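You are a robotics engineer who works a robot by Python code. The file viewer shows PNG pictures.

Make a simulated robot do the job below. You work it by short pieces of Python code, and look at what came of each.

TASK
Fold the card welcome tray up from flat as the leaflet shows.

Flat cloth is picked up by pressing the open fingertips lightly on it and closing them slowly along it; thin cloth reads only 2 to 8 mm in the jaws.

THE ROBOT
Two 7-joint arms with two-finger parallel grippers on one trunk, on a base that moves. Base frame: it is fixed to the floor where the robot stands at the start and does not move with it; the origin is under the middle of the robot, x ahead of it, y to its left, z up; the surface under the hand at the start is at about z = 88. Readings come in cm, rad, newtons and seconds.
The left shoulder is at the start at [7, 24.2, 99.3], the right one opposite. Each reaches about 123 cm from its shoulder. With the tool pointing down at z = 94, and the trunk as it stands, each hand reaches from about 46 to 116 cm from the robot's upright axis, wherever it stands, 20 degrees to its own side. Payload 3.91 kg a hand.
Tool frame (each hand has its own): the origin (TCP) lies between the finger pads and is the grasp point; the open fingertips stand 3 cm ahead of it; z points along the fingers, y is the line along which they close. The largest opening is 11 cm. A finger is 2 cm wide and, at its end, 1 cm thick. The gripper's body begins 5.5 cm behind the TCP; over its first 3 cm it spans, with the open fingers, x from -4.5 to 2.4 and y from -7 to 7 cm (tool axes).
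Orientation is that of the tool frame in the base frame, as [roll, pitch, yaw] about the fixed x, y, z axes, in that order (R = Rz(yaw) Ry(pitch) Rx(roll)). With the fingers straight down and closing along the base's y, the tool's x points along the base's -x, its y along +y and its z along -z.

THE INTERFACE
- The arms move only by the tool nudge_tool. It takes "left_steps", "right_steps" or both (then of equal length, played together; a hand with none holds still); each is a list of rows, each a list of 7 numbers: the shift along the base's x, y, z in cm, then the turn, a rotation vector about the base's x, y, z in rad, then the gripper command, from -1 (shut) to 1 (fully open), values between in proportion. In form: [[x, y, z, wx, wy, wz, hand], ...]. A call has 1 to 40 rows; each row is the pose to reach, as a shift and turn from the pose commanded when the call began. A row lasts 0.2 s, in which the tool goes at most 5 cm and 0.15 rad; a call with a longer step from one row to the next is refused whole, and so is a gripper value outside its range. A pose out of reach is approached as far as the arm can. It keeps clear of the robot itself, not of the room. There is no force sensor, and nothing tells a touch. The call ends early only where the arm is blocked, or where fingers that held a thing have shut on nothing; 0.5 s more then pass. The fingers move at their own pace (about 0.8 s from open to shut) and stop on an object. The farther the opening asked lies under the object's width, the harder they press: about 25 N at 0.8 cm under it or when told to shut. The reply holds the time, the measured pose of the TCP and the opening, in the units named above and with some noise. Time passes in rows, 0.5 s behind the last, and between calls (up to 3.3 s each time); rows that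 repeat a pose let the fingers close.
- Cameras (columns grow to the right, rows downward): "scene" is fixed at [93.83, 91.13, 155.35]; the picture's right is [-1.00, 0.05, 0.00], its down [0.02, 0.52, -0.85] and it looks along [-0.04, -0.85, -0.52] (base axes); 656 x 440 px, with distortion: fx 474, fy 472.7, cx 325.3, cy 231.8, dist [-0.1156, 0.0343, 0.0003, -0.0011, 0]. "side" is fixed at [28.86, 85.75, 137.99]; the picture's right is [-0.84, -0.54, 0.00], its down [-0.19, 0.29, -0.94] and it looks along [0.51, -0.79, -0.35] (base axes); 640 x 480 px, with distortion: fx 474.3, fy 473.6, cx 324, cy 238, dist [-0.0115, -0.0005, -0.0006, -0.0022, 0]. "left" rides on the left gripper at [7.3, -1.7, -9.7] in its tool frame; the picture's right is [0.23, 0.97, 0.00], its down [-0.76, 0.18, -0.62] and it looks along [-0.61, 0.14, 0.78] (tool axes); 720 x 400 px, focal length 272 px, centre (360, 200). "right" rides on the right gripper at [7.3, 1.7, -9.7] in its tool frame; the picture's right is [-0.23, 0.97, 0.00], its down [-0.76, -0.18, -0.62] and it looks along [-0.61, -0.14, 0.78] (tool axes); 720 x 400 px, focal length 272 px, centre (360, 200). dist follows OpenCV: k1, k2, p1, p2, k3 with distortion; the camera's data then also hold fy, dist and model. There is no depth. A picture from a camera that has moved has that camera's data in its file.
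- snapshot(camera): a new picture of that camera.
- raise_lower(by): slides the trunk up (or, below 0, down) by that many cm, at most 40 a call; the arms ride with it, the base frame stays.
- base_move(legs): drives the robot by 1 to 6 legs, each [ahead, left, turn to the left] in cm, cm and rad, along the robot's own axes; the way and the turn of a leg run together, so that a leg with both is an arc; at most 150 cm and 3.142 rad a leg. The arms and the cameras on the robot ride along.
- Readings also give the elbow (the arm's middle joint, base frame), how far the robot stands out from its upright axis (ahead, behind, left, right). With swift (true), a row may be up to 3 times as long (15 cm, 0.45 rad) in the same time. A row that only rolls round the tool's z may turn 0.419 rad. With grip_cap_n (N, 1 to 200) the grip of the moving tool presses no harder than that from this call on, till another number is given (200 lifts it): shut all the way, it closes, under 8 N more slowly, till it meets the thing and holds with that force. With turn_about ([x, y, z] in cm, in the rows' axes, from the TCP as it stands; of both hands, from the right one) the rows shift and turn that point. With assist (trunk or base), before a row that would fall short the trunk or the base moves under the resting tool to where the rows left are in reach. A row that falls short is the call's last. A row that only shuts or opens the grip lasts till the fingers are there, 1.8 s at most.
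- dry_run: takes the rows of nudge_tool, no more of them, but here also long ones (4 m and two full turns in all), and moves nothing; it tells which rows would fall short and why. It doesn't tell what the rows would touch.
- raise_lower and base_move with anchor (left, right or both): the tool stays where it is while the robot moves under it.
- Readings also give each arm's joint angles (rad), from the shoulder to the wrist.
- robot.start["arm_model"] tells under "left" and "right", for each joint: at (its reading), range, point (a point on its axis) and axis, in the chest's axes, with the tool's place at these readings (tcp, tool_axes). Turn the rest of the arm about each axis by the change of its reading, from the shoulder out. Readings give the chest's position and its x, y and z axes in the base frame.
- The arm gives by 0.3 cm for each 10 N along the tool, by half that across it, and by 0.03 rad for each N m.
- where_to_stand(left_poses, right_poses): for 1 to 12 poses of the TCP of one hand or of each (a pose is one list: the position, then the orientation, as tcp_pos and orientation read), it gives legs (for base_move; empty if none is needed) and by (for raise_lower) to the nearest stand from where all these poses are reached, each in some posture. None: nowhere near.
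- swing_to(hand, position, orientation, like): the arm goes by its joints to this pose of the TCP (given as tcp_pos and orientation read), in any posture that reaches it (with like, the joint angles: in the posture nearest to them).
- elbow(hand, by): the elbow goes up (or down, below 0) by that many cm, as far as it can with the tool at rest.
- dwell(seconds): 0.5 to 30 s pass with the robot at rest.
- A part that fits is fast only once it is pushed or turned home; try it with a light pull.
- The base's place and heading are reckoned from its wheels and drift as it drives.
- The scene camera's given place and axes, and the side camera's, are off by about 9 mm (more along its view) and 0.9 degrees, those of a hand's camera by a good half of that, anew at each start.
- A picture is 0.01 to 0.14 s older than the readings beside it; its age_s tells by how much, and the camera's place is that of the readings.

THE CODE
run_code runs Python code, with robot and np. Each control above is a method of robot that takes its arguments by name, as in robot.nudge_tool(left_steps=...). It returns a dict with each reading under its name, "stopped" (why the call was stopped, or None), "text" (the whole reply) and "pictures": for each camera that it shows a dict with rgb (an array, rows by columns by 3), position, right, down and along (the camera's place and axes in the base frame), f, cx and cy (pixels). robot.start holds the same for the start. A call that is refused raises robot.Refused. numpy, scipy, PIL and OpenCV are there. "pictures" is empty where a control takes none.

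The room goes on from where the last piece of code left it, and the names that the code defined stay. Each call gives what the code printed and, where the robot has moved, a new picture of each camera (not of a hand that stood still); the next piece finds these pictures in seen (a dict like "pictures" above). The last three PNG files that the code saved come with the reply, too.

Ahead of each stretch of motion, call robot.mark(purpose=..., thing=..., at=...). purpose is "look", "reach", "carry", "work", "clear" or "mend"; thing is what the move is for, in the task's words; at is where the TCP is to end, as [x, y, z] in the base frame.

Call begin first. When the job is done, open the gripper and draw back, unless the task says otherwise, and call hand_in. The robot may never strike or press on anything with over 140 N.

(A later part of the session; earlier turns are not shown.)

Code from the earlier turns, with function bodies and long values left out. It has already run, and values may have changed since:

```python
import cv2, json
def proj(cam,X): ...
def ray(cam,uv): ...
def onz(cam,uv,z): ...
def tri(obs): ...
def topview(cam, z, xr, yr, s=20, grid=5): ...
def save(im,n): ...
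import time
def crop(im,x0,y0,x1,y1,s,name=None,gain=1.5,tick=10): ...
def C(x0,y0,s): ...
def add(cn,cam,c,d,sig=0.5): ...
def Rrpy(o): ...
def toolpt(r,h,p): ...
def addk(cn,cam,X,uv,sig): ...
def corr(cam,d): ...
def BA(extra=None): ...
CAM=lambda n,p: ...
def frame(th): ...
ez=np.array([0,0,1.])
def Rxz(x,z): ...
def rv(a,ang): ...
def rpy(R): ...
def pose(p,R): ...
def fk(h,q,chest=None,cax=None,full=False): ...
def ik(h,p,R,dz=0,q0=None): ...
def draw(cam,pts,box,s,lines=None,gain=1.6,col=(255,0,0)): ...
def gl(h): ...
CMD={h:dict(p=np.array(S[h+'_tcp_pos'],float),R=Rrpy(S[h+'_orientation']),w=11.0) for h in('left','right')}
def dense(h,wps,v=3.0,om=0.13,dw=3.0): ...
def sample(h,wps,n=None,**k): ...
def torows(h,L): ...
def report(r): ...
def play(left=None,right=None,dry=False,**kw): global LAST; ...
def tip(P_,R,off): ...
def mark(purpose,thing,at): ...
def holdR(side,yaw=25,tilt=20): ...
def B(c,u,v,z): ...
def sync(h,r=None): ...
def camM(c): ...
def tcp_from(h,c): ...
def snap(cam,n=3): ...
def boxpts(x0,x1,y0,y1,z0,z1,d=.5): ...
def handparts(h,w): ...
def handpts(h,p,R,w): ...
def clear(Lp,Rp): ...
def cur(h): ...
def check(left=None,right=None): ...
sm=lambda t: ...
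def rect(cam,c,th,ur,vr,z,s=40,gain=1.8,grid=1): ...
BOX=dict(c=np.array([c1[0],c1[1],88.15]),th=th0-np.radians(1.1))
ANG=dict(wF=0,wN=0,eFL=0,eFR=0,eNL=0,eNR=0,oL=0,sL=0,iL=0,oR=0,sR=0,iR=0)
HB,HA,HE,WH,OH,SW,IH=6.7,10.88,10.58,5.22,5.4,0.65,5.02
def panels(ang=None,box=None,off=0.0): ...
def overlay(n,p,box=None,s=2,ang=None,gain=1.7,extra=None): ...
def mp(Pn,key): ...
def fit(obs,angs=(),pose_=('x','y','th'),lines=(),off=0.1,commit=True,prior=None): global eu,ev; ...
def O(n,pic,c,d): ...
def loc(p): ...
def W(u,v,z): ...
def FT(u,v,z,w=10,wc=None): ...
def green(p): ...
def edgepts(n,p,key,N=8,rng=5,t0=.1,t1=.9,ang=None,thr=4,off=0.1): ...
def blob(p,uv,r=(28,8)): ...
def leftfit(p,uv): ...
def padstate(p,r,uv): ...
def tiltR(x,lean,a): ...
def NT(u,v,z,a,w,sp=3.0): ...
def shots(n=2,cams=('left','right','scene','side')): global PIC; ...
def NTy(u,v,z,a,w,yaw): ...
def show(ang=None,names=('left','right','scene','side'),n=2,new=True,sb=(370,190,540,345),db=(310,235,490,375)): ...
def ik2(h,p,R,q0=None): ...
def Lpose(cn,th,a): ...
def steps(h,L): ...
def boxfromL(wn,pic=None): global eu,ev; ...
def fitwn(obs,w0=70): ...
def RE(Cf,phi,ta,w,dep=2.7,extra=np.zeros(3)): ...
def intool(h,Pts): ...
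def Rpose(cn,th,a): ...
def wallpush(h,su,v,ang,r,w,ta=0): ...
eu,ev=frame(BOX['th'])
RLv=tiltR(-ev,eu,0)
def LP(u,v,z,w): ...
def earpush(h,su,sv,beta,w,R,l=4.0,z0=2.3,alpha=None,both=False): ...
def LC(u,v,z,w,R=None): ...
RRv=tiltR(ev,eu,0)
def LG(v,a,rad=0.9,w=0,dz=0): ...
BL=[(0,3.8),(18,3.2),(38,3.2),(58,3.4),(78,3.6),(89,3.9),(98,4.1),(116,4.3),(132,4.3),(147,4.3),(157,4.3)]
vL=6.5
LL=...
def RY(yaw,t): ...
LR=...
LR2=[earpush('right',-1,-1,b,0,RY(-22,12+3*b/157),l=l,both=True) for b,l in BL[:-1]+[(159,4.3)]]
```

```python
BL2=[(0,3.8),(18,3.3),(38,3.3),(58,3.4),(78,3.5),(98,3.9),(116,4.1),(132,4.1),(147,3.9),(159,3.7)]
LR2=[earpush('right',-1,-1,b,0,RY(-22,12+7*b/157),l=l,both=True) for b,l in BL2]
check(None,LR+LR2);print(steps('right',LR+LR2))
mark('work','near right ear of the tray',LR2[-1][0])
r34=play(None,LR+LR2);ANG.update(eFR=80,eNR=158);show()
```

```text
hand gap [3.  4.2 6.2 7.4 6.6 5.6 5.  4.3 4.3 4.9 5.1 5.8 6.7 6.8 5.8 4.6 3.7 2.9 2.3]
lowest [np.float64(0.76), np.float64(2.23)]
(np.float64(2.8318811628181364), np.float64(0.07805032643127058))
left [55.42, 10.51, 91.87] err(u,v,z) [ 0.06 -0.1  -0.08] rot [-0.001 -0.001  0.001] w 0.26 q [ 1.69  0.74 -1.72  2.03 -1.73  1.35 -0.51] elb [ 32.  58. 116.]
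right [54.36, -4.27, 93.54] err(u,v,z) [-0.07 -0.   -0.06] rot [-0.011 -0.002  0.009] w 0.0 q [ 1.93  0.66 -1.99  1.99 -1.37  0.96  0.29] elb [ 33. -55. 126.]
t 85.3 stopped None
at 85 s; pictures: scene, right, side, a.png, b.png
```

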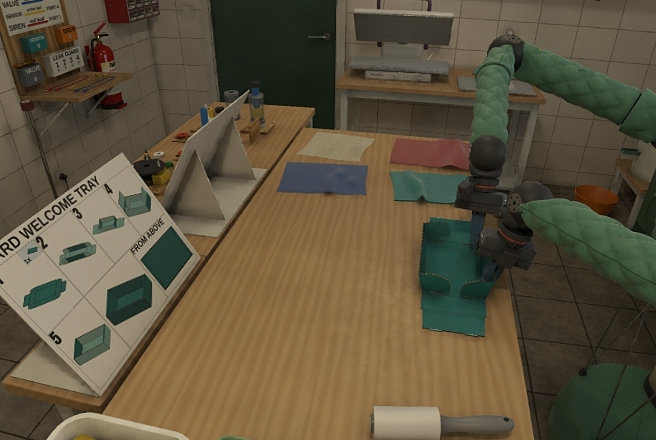

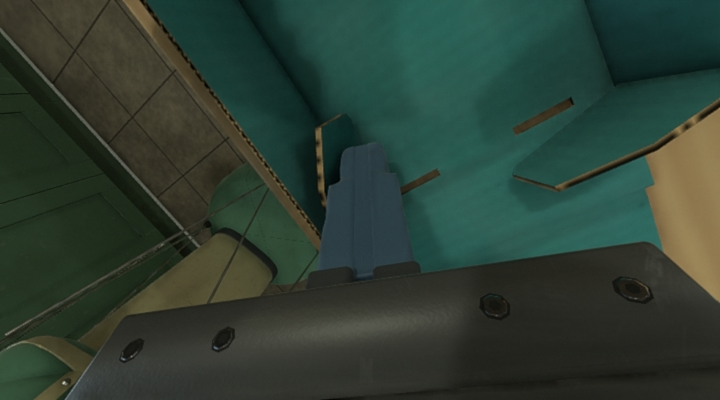

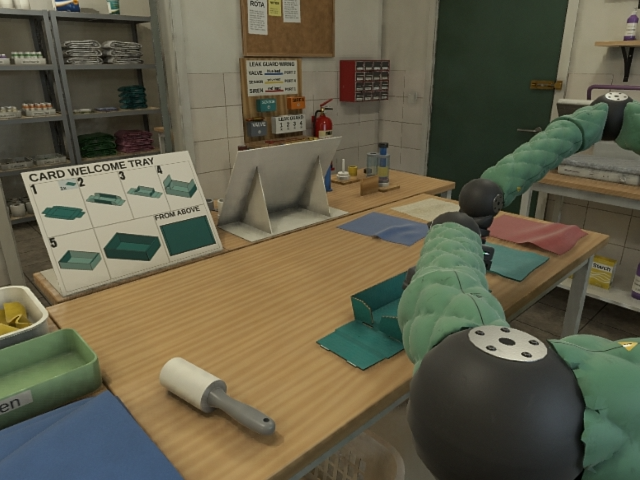

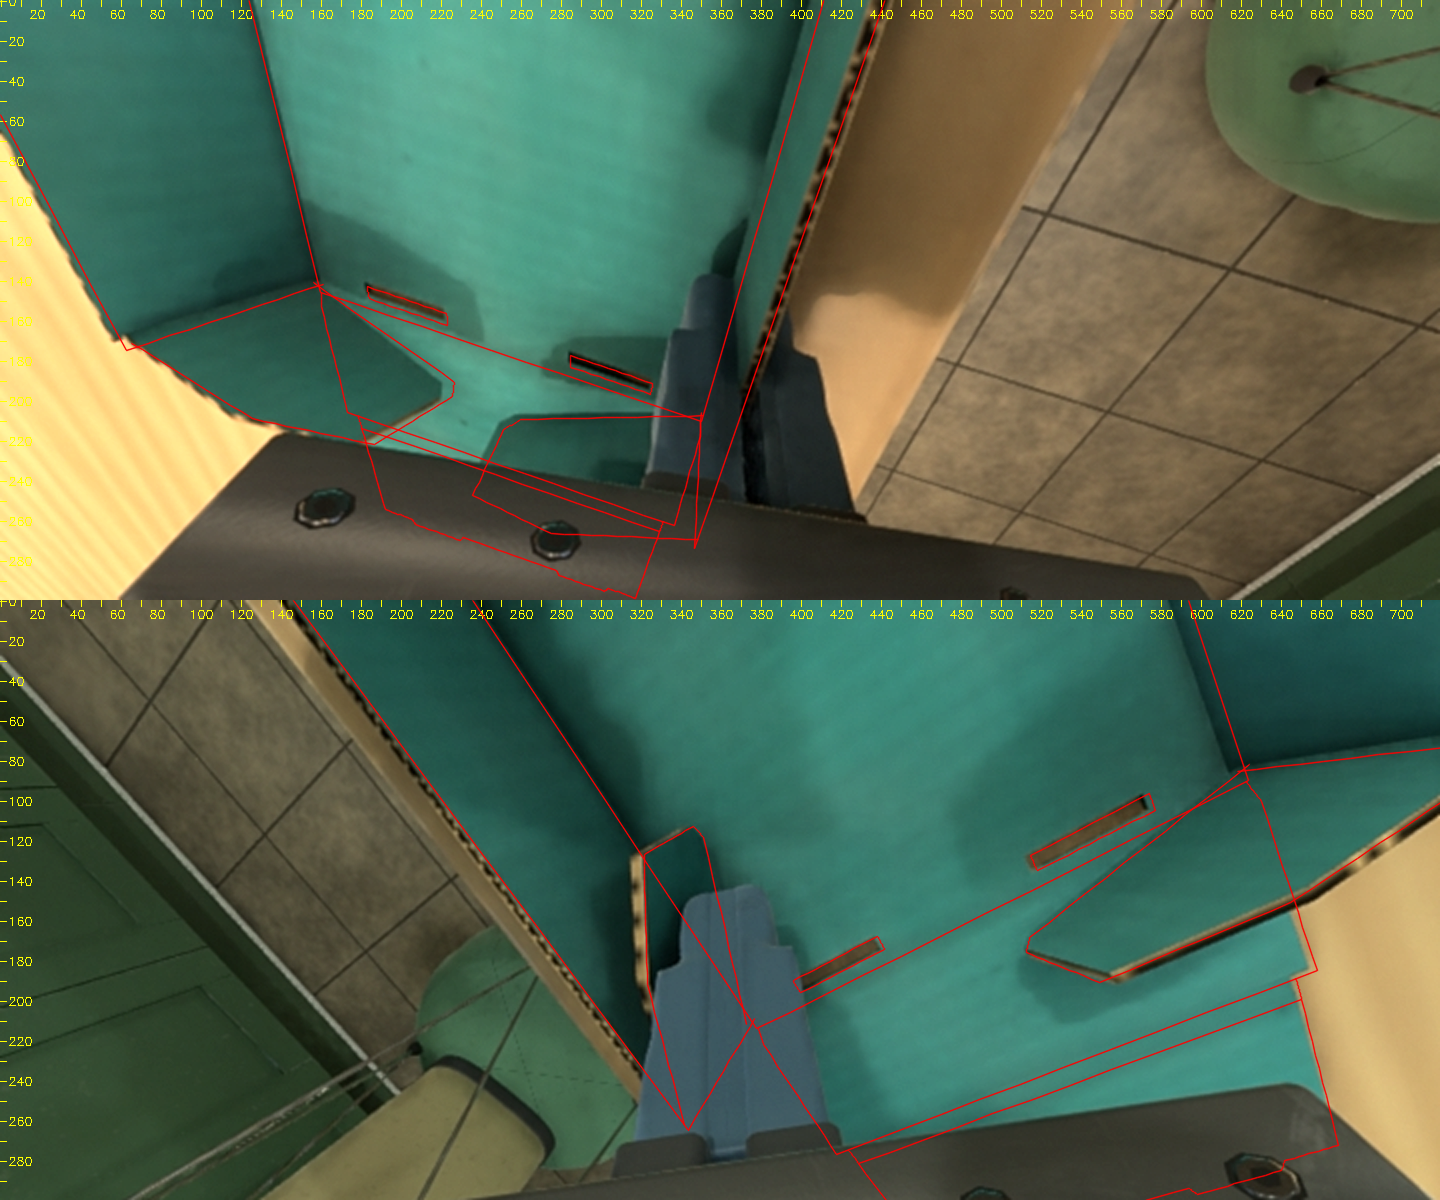

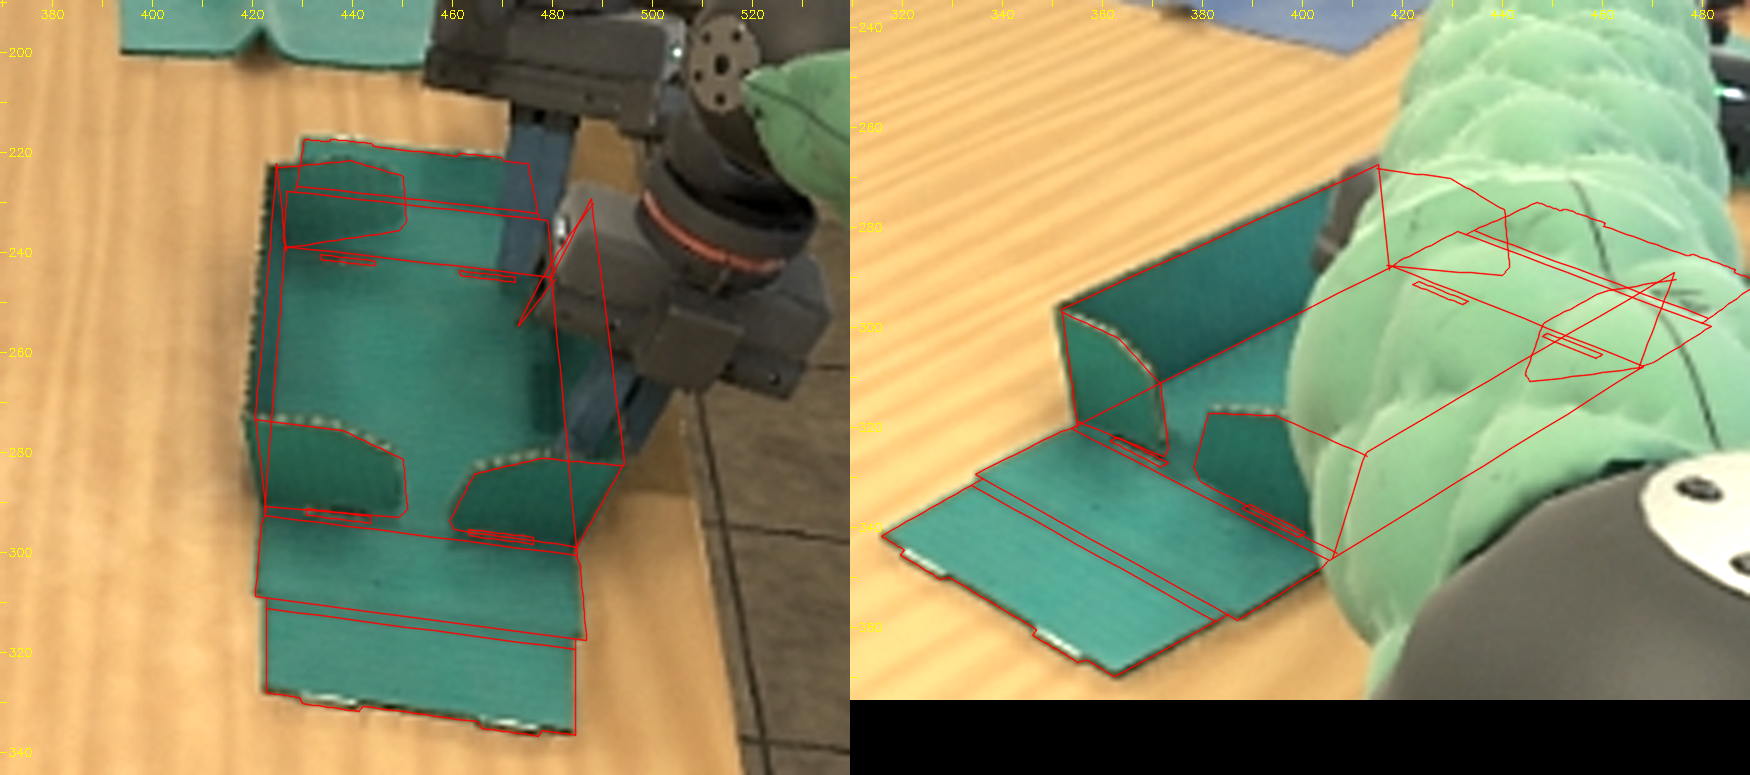

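```python
import math
def fingers2d(s,z,t,w):
    """(s,z): inner finger's pad tip; t: lean outward (deg). returns two polygons (ccw not needed)"""
    a=math.radians(t);up=np.array([math.sin(a),math.cos(a)]);o=np.array([math.cos(a),-math.sin(a)]);p=np.array([s,z])
    sh=[(0,0),(.7,0),(.95,.25),(.95,2.8),(1.42,2.95),(1.42,8.5),(0,8.5)]
    return [np.array([p-o*x+up*y for x,y in sh]),np.array([p+o*(w+x)+up*y for x,y in sh])]
def chain(q):
    P_=[np.zeros(2)];a=0;A=[]
    for qi,L_ in zip(q,(OH,SW,IH)):
        a+=qi;A.append(a);P_.append(P_[-1]+L_*np.array([math.cos(a),math.sin(a)]))
    return P_,A
def sim(path,k=(19,18,18),ye=(1.15,1.2,1.2),mu=.5,q0=None,block=98,step=.025):
    q=np.zeros(3) if q0 is None else np.radians(q0);k=np.array(k,float);ye=np.array(ye);qp=np.maximum(0,q-ye);KC=150.;ft={};out=[]
    path=np.array(path,float);prev=fingers2d(*path[0])
    for A_,B_ in zip(path[:-1],path[1:]):
        n=int(max(np.hypot(*(B_-A_)[:2]),abs(B_[2]-A_[2])*.08,abs(B_[3]-A_[3]))/step)+2
        for i in range(1,n+1):
            Fg=fingers2d(*(A_+(B_-A_)*i/n));P_,An=chain(q);cs_=[]
            for f in(0,1):
                for j in(0,1,2,4):
                    x=Fg[f][j]
                    for b,L_ in enumerate((OH,SW,IH)):
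                        d=(math.cos(An[b]),math.sin(An[b]));r=x-P_[b];l=r[0]*d[0]+r[1]*d[1];h=-r[0]*d[1]+r[1]*d[0]
                        if -.05<l<L_+(.05 if b<2 else 0) and -.1<h<.25: cs_.append(((f,j,b),b,x,np.array([-d[1],d[0]]),h+.1,x-prev[f][j]))
                for j0,j1 in((6,0),(0,1),(2,3),(3,4),(4,5)):
                    e=Fg[f][j1]-Fg[f][j0];Le=math.hypot(*e);e=e/Le;nn=np.array([-e[1],e[0]])*(1 if f==0 else -1)
                    for b in(0,1,2):
                        r=P_[b+1]-Fg[f][j0];l=r@e;h=r@nn
                        if 0<l<Le and -.15<h<.1: cs_.append(((f,j0,j1,b),b,P_[b+1],nn,.1-h,(Fg[f][j0]-prev[f][j0])*(1-l/Le)+(Fg[f][j1]-prev[f][j1])*l/Le))
            Fq=-k*(q-qp);K=np.diag(k)+np.diag([15,15,15.])
            if q[0]>math.radians(block): Fq[0]-=1500*(q[0]-math.radians(block));K[0,0]+=1500
            if q[1]+q[2]>math.radians(183): e=np.array([0,1,1.]);Fq-=1500*e*(q[1]+q[2]-math.radians(183));K+=1500*np.outer(e,e)
            JJ=[]
            for key,b,x,nn,pen,dv in cs_:
                J=np.array([[-(x[1]-P_[m][1]),x[0]-P_[m][0]] if m<=b else [0,0] for m in range(3)]);tt=np.array([-nn[1],nn[0]])
                N=KC*pen;T0=ft.get(key,0)+KC*(dv@tt);T=min(max(T0,-mu*N),mu*N);jn=J@nn;jt=J@tt
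                JJ.append([key,jn,jt,N,T0,0,True])
            for it in range(6):
                K2=K.copy();F2=Fq.copy()
                for key,jn,jt,N,T0,sl_,on in JJ:
                    if not on: continue
                    if sl_==0: K2+=KC*(np.outer(jn,jn)+np.outer(jt,jt));F2+=jn*N+jt*T0
                    else: g=jn+sl_*mu*jt;K2+=KC*np.outer(g,jn);F2+=g*N
                dq=np.linalg.solve(K2,F2);chg=False
                for c in JJ:
                    N=c[3]-KC*c[1]@dq;T=c[4]-KC*c[2]@dq
                    if c[6] and c[5]==0 and abs(T)>mu*max(N,0): c[5]=np.sign(T);chg=True
                    elif c[6] and N<0: c[6]=False;chg=True
                if not chg: break
            m=np.abs(np.cumsum(dq)).max()
            if m>.012: dq*=.012/m
            ft={};Ns={}
            for c in JJ:
                N=max(0,c[3]-KC*c[1]@dq);ft[c[0]]=min(max(c[4]-KC*c[2]@dq,-mu*N),mu*N);Ns[c[0]]=N
            q=q+dq;qp=np.clip(qp,q-ye,q+ye);prev=Fg
        out.append((np.degrees(q),Fg,[sum(v for kk,v in Ns.items() if kk[0]==f) for f in(0,1)]))
    return out
def plot(outs,name,sc_=11):
    rows=[]
    for out in outs:
        ims=[]
        for q,Fg,N in out:
            im=np.full((16*sc_,15*sc_,3),255,np.uint8);ox=7 if Fg[0][0][0]<4 else 1
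            T=lambda P_:np.array([[(x+ox)*sc_,(15-z)*sc_] for x,z in P_],np.int32)
            cv2.polylines(im,[T([(-7,0),(0,0)]),T([(-.3,1),(-.3,5.3)])],False,(170,170,170),1)
            for F in Fg: cv2.polylines(im,[T(F)],True,(0,0,255),1,cv2.LINE_AA)
            cv2.polylines(im,[T(chain(np.radians(q))[0])],False,(0,130,0),2,cv2.LINE_AA)
            cv2.putText(im,'%d %d %d|%.0f %.0f'%(*q,*N),(2,10),0,.38,(0,0,0));ims.append(im)
        rows.append(np.hstack(ims))
    save(np.vstack(rows),name)
pathA=[(10.6,-2,45,0),(10.2,1.5,45,0),(8,4.2,45,0),(5.6,5.2,45,0),(3,6.6,42,0),(0.4,7,40,1.5),(-1.6,6.7,36,3),(-3.1,5.3,30,4),(-3.1,3.6,18,3.9),(-2,2.5,6,2.4),(-.7,2.1,0,.8)]
t=time.time()
outs=[sim(pathA,k=k,mu=mu) for k,mu in(((19,18,18),.35),((19,18,18),.6),((19,18,18),1.1),((19,9,9),.35),((19,9,9),.8),((19,30,30),.6))]
print(time.time()-t);plot(outs,'a.png')
```

```text
2.49074387550354
at 85 s; pictures: a.png
```

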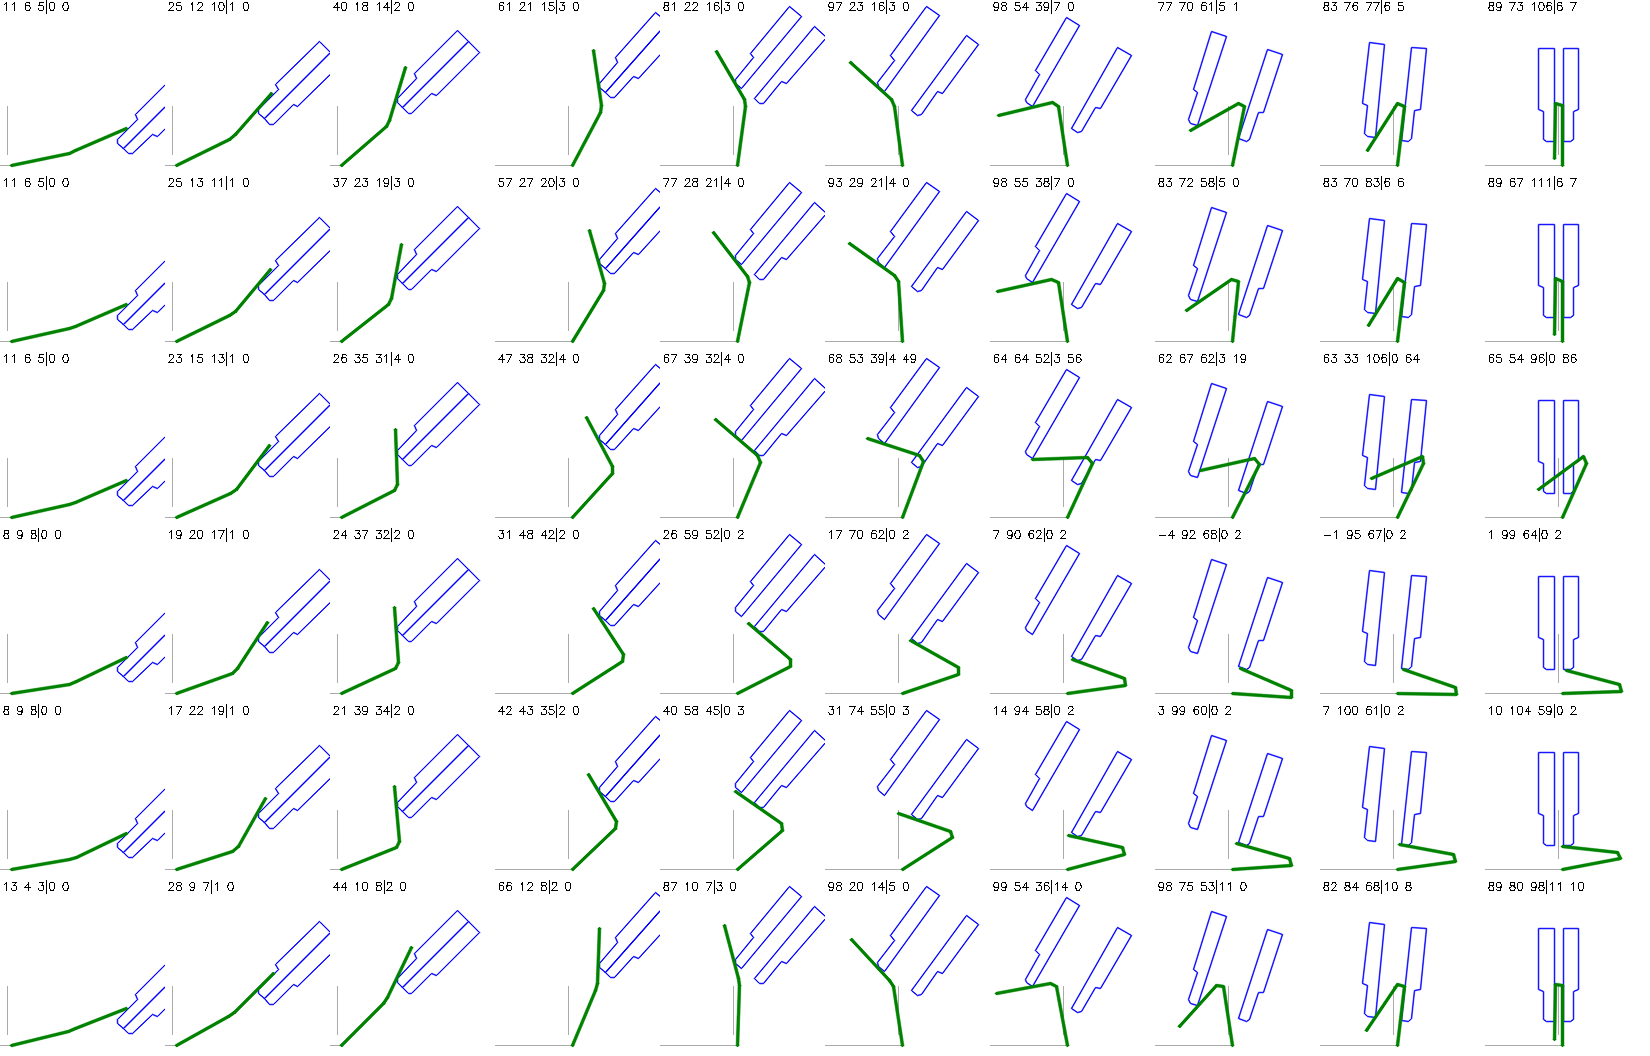

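```python
pathB=[(7.6,-5.7,45,0),(7.5,0.9,45,0),(6.4,3.0,45,0),(4.6,4.8,44,0),(2.4,6.1,42,0),(0.1,6.7,40,1.4),(-1.7,6.6,36,3),(-3.0,5.4,30,3.8),(-3.1,3.8,20,3.7),(-2,2.6,8,2.4),(-.7,2.1,0,.8)]
cases=(((19,18,18),.35),((19,18,18),.6),((19,18,18),1.1),((19,9,9),.35),((19,9,9),.8),((19,30,30),.6),((19,13,13),.5))
outs=[sim(pathB,k=k,mu=mu) for k,mu in cases];plot(outs,'a.png')
```

```text
at 85 s; pictures: a.png
```

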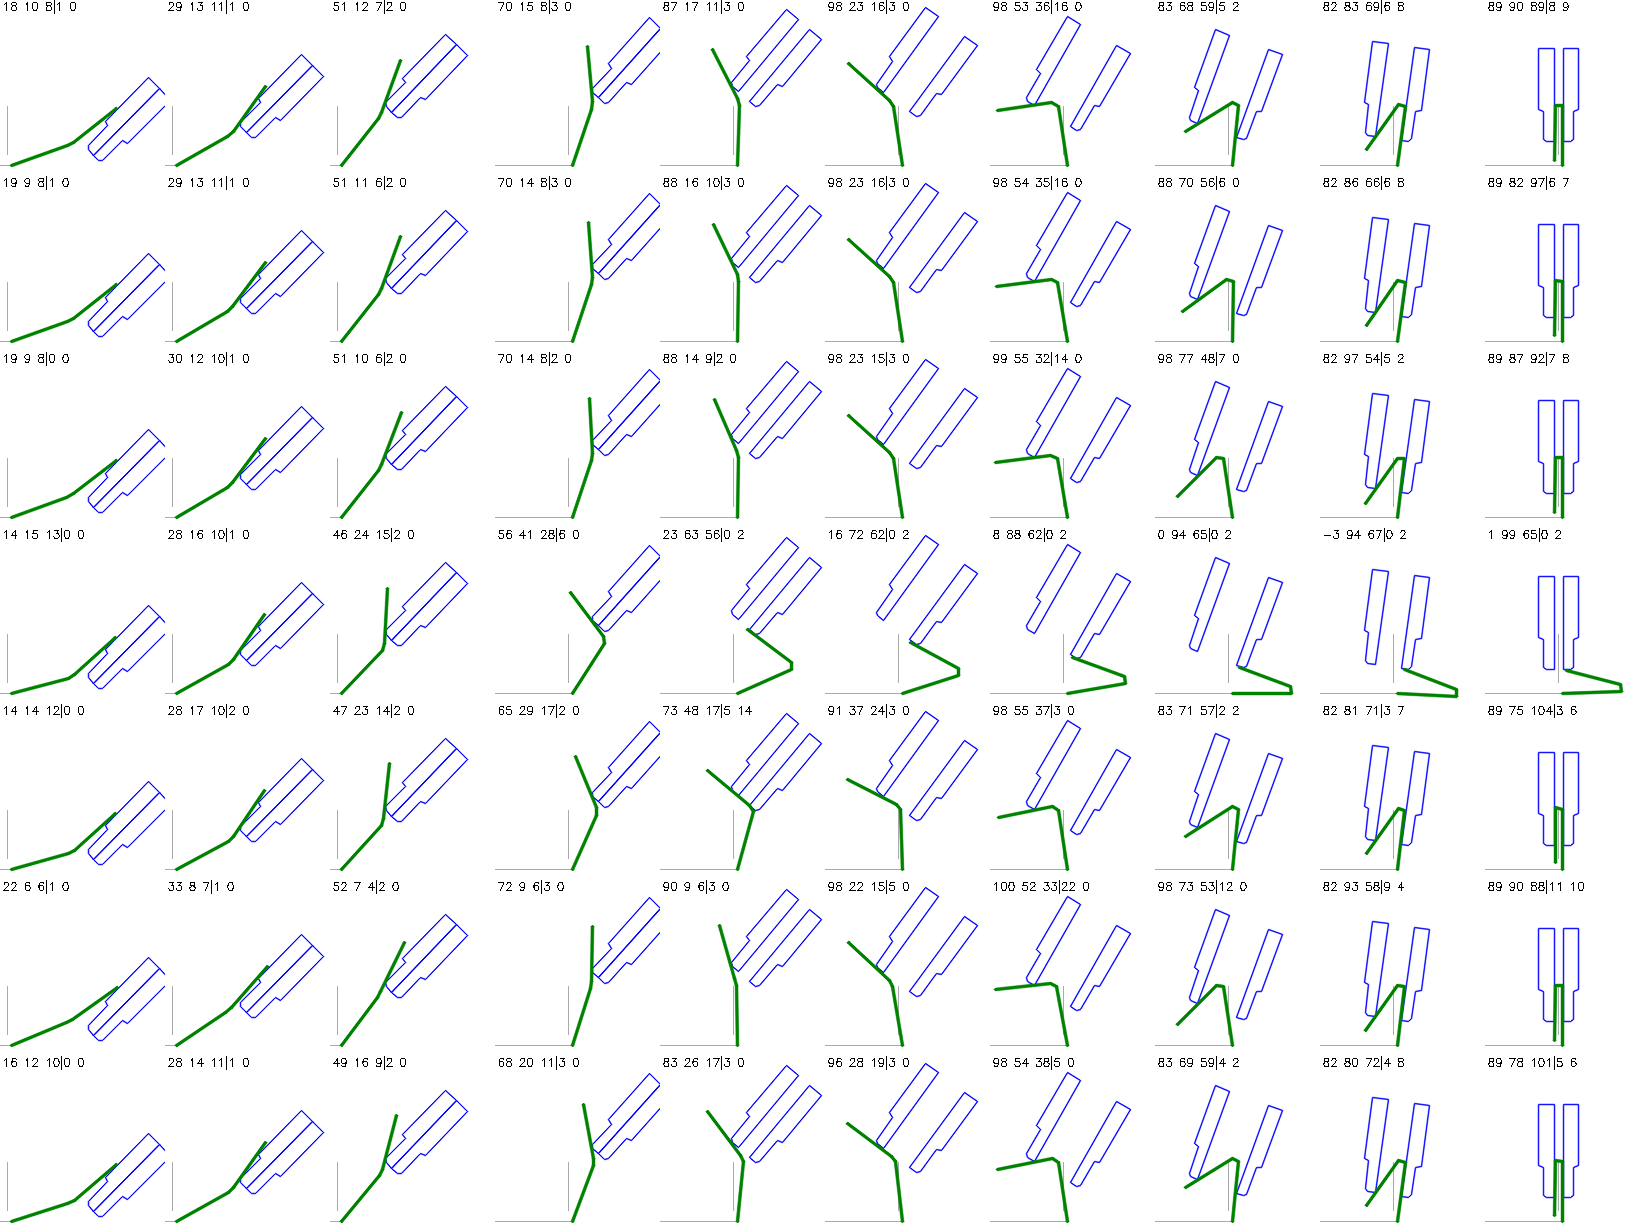

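```python
def EP(h,s,z,t,w,u=0):
    """inner finger's pad tip at s outside the end crease, z over the floor's mid-plane (tray on the table)"""
    sv=-1 if h=='right' else 1
    R=tiltR(XD[h]*eu,sv*ev,t);sg=-np.sign(R[:,1]@ev*sv)
    return (tip(W(u,sv*(HA+s),z+.1),R,(0,sg*w/2,3)),R,w)
XD=dict(right=1,left=-1)
LR=[earpush('right',-1,-1,138,0,RY(-26,20),l=4.2,z0=2.6,both=True),earpush('right',-1,-1,116,0,RY(-32,21),l=4.7,z0=3.6,both=True)]
sv_=dict(CMD['right']);CMD['right']=dict(p=LR[-1][0],R=LR[-1][1],w=0)
LR+=sample('right',[LC(-1.2,-12,6.3,0,RY(-44,25)),LC(0,-20,6,0,RY(-72,37)),EP('right',13.6,3.6,45,0)],om=.135);CMD['right']=sv_
n1=len(LR)
LR+=[EP('right',13.5,2.4,45,0),EP('right',13,1.5,45,0),EP('right',12,1.25,45,0),EP('right',10.5,1.25,45,0)]
LL=[cur('left')]*(n1-1)+[LG(vL,13+3*s,0.9,0,6.9*s) for s in(.1,.35,.65,.9,1)]
check(LL,LR);print(steps('right',LR),[loc(p+R@[0,0,3]) for p,R,_ in LR])
print([ik2('right',*EP('right',*a)[:2],[1.6,.9,-1.6,2,-1.4,1,1.2]) for a in pathB[1::3]])
play(LL,LR+[EP('right',*a) for a in pathB[1:]],dry=True)
print([round(clear(LG(vL,8),EP('right',*a)),1).item() for a in pathB[1:]])
```

```text
hand gap [ 3.1  4.   5.2  7.   9.3 11.7 14.2 16.5 18.5 20.4 22.1 22.2 22.4 22.1 21. ]
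lowest [np.float64(0.76), np.float64(0.66)]
(np.float64(2.0186391682118794), np.float64(0.12168225215691164)) [array([-3.88, -8.51,  3.05]), array([-3.04, -9.85,  4.08]), array([ -2.03, -11.04,   5.3 ]), array([ -1.16, -12.34,   6.28]), array([ -0.9 , -14.17,   6.21]), array([ -0.64, -16.  ,   6.14]), array([ -0.35, -17.83,   6.07]), array([ -0.05, -19.67,   6.01]), array([ -0.01, -21.3 ,   5.32]), array([ -0.02, -22.89,   4.51]), array([  0.  , -24.48,   3.7 ]), array([ -0.  , -24.38,   2.5 ]), array([  0.  , -23.88,   1.6 ]), array([  0.  , -22.88,   1.35]), array([ -0.  , -21.38,   1.35])]
[(array([ 1.35,  1.05, -1.43,  2.01, -1.35,  0.85,  1.08]), np.float64(0.5), array([ 20., -69., 106.])), (array([ 1.47,  0.95, -1.46,  1.99, -1.38,  0.92,  1.22]), np.float64(0.52), array([ 25., -66., 109.])), (array([ 1.57,  0.81, -1.56,  1.94, -1.46,  1.07,  1.35]), np.float64(0.58), array([ 30., -61., 112.])), (array([ 1.82,  0.6 , -1.87,  1.83, -1.41,  1.37,  1.44]), np.float64(0.63), array([ 36., -52., 122.]))]
25 rows; every row is in reach
[16.1, 14.9, 12.9, 10.3, 8.2, 6.3, 4.3, 2.4, 1.3, 0.6]
at 85 s; pictures: scene, side
```

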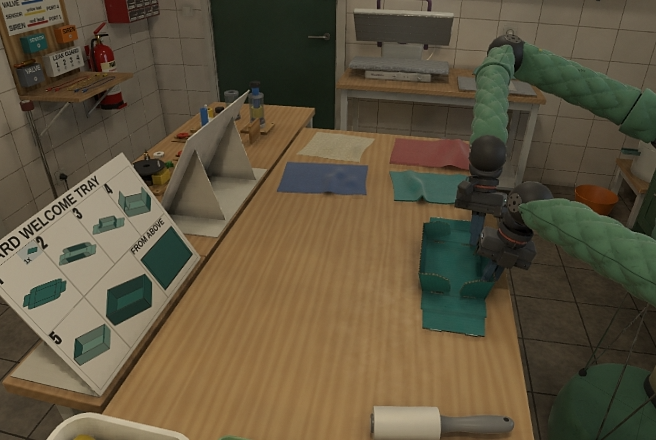

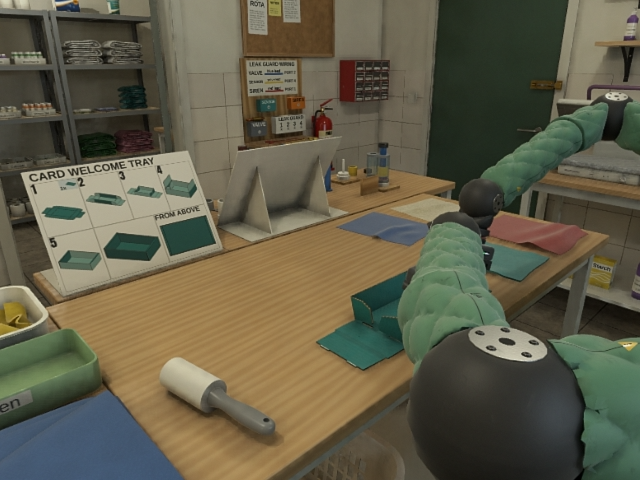

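```python
mark('reach','right end wall of the tray',LR[-1][0])
r35=play(LL,LR);ANG.update(eNR=81);BOX['c'][2]=88.15+6.9;show(sb=(370,160,540,315),db=(310,205,530,360))
```

```text
left [55.21, 10.7, 98.62] err(u,v,z) [ 0.    0.03 -0.18] rot [0.005 0.003 0.001] w 0.26 q [ 1.77  0.76 -1.68  2.05 -1.69  1.39 -0.52] elb [ 31.  59. 119.]
right [55.27, -20.27, 91.53] err(u,v,z) [0.04 0.06 0.01] rot [-0.002 -0.     0.011] w 0.0 q [ 1.84  1.06 -2.02  2.02 -1.06  0.63  0.88] elb [ 19. -70. 118.]
t 89.6 stopped None
at 90 s; pictures: scene, right, left, side, a.png, b.png
```

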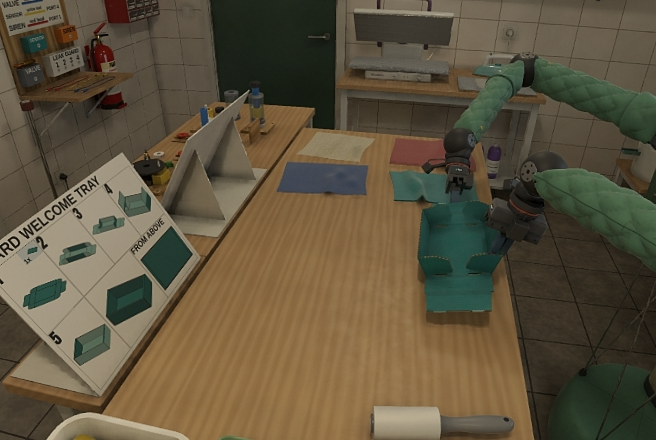

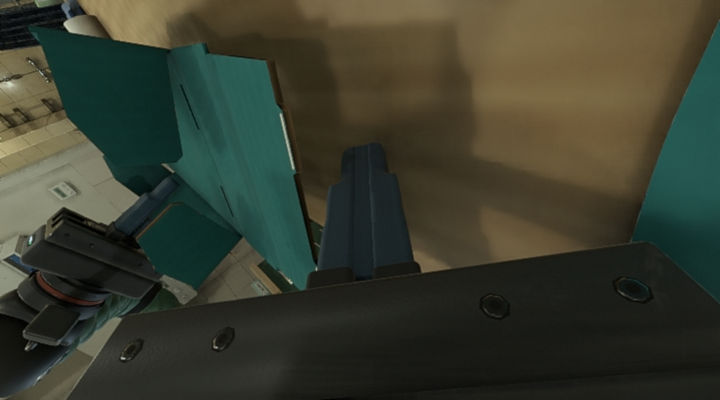

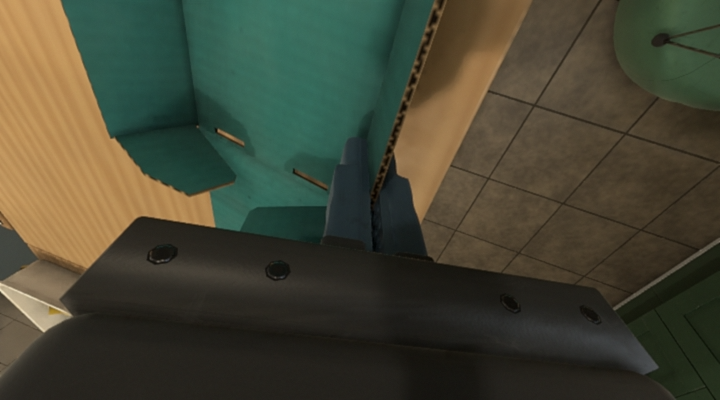

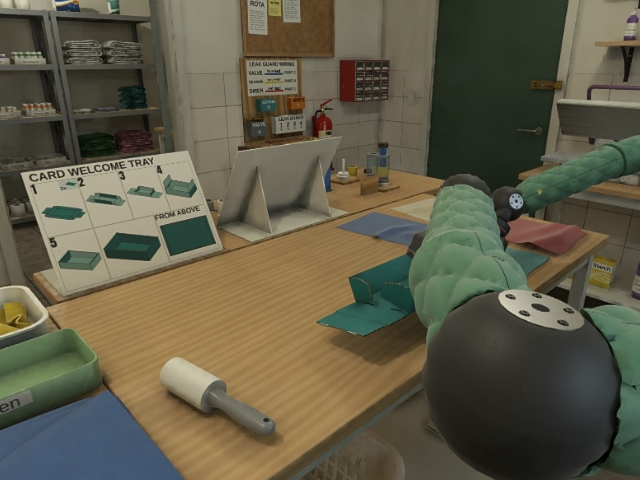

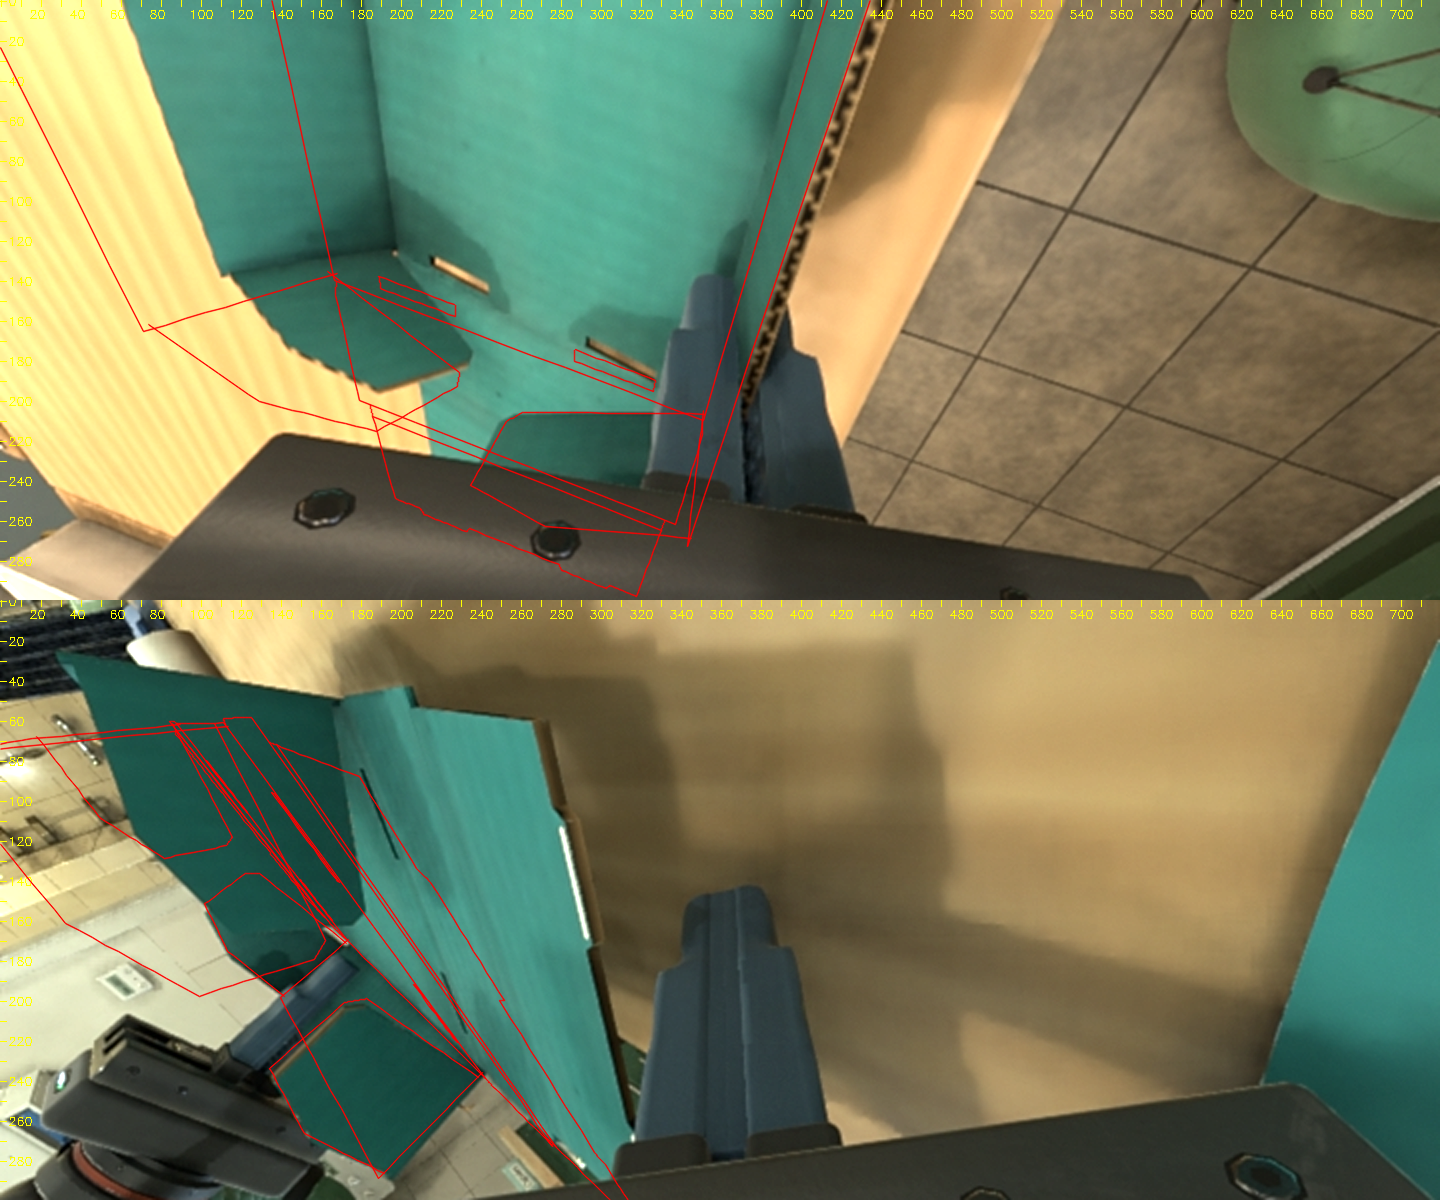

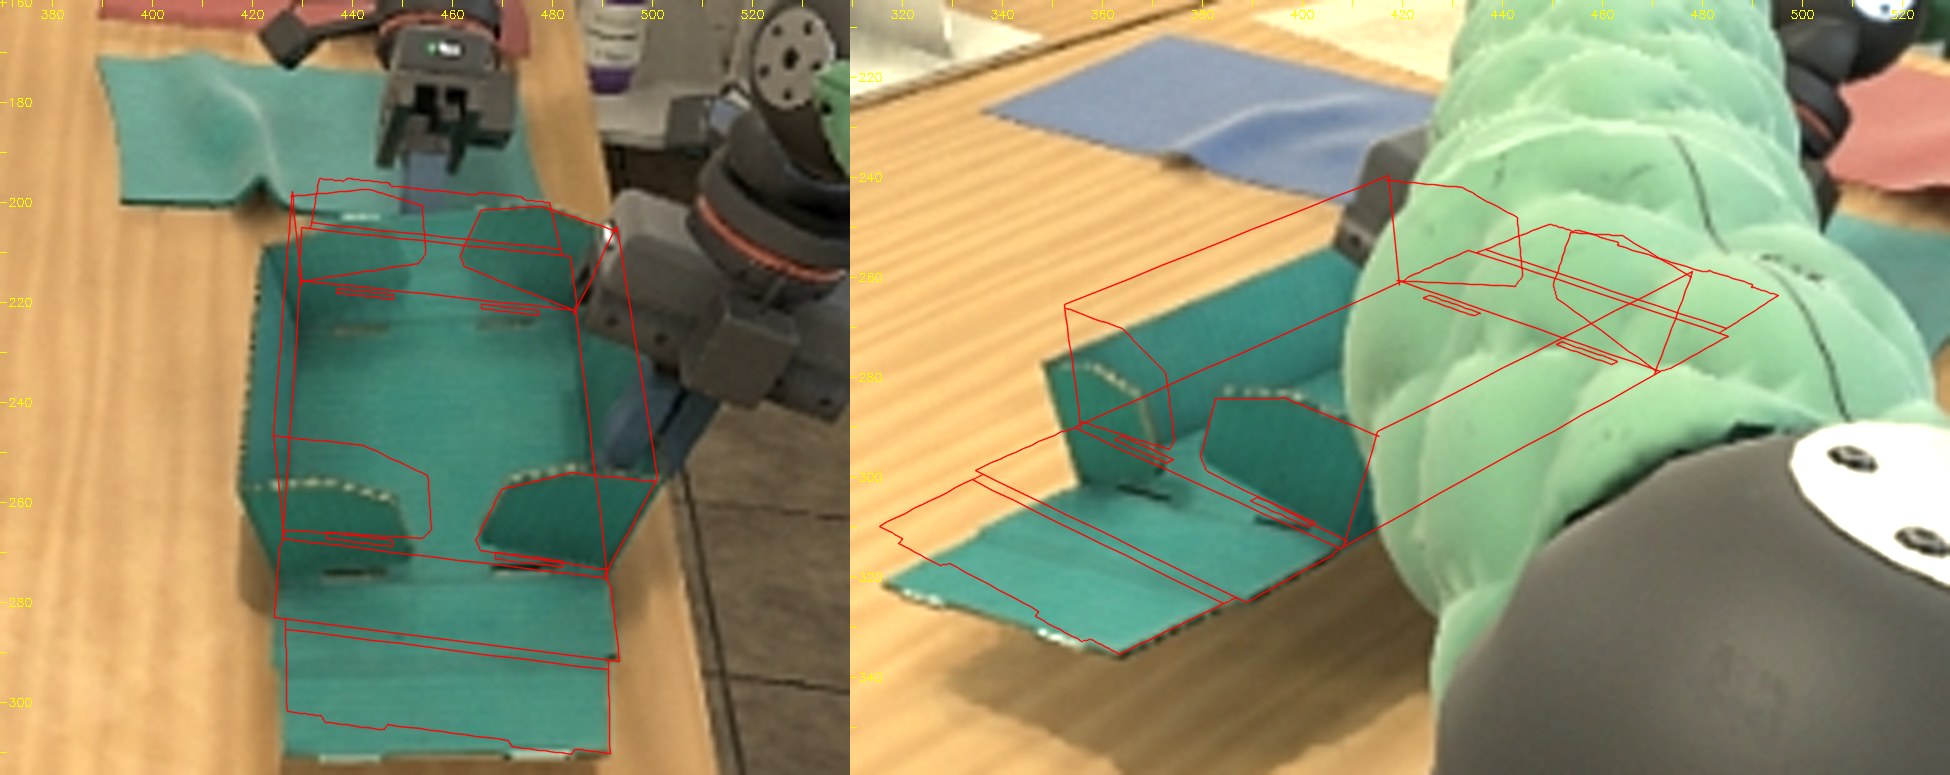

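```python
BOX['c'][2]=88.15
LR=[EP('right',*a) for a in[(9.3,1.25,45,0),(8.2,1.25,45,0),(8.1,1.25,45,0),(8.1,1.25,45,0),(8.05,1.25,45,0),(7.95,1.25,45,0),(7.8,1.25,45,0),(7.6,1.35,45,0),(7.3,1.7,45,0),(6.9,2.3,45,0),(6.4,3.0,45,0)]]
LL=[LG(vL,a,.9,0,dz) for a,dz in[(16,7.5),(16,7.9),(15.5,7.2),(14.5,6),(13,4.6),(11.5,3.2),(10,1.9),(8.5,.9),(7.5,.3),(7,.08),(7,.08)]]
check(LL,LR)
mark('work','right end wall of the tray',LR[-1][0])
r36=play(LL,LR);ANG.update(wN=83,oR=29,sR=13,iR=11);show(sb=(370,170,540,345),db=(310,205,530,380))
```

```text
hand gap [20.2 19.4 19.  18.4 17.8 17.2 16.7 16.2 15.8 15.4 14.8]
lowest [np.float64(0.96), np.float64(0.66)]
left [55.69, 10.53, 92.14] err(u,v,z) [-0.09 -0.01  0.04] rot [-0.006 -0.005  0.005] w 0.26 q [ 1.69  0.72 -1.72  1.98 -1.63  1.4  -0.56] elb [ 33.  57. 116.]
right [56.25, -16.26, 93.04] err(u,v,z) [-0.02  0.09 -0.23] rot [-0.002 -0.     0.011] w 0.0 q [ 1.86  0.99 -2.01  2.01 -1.09  0.61  0.96] elb [ 22. -68. 119.]
t 92.1 stopped None
at 92 s; pictures: scene, right, left, side, a.png, b.png
```

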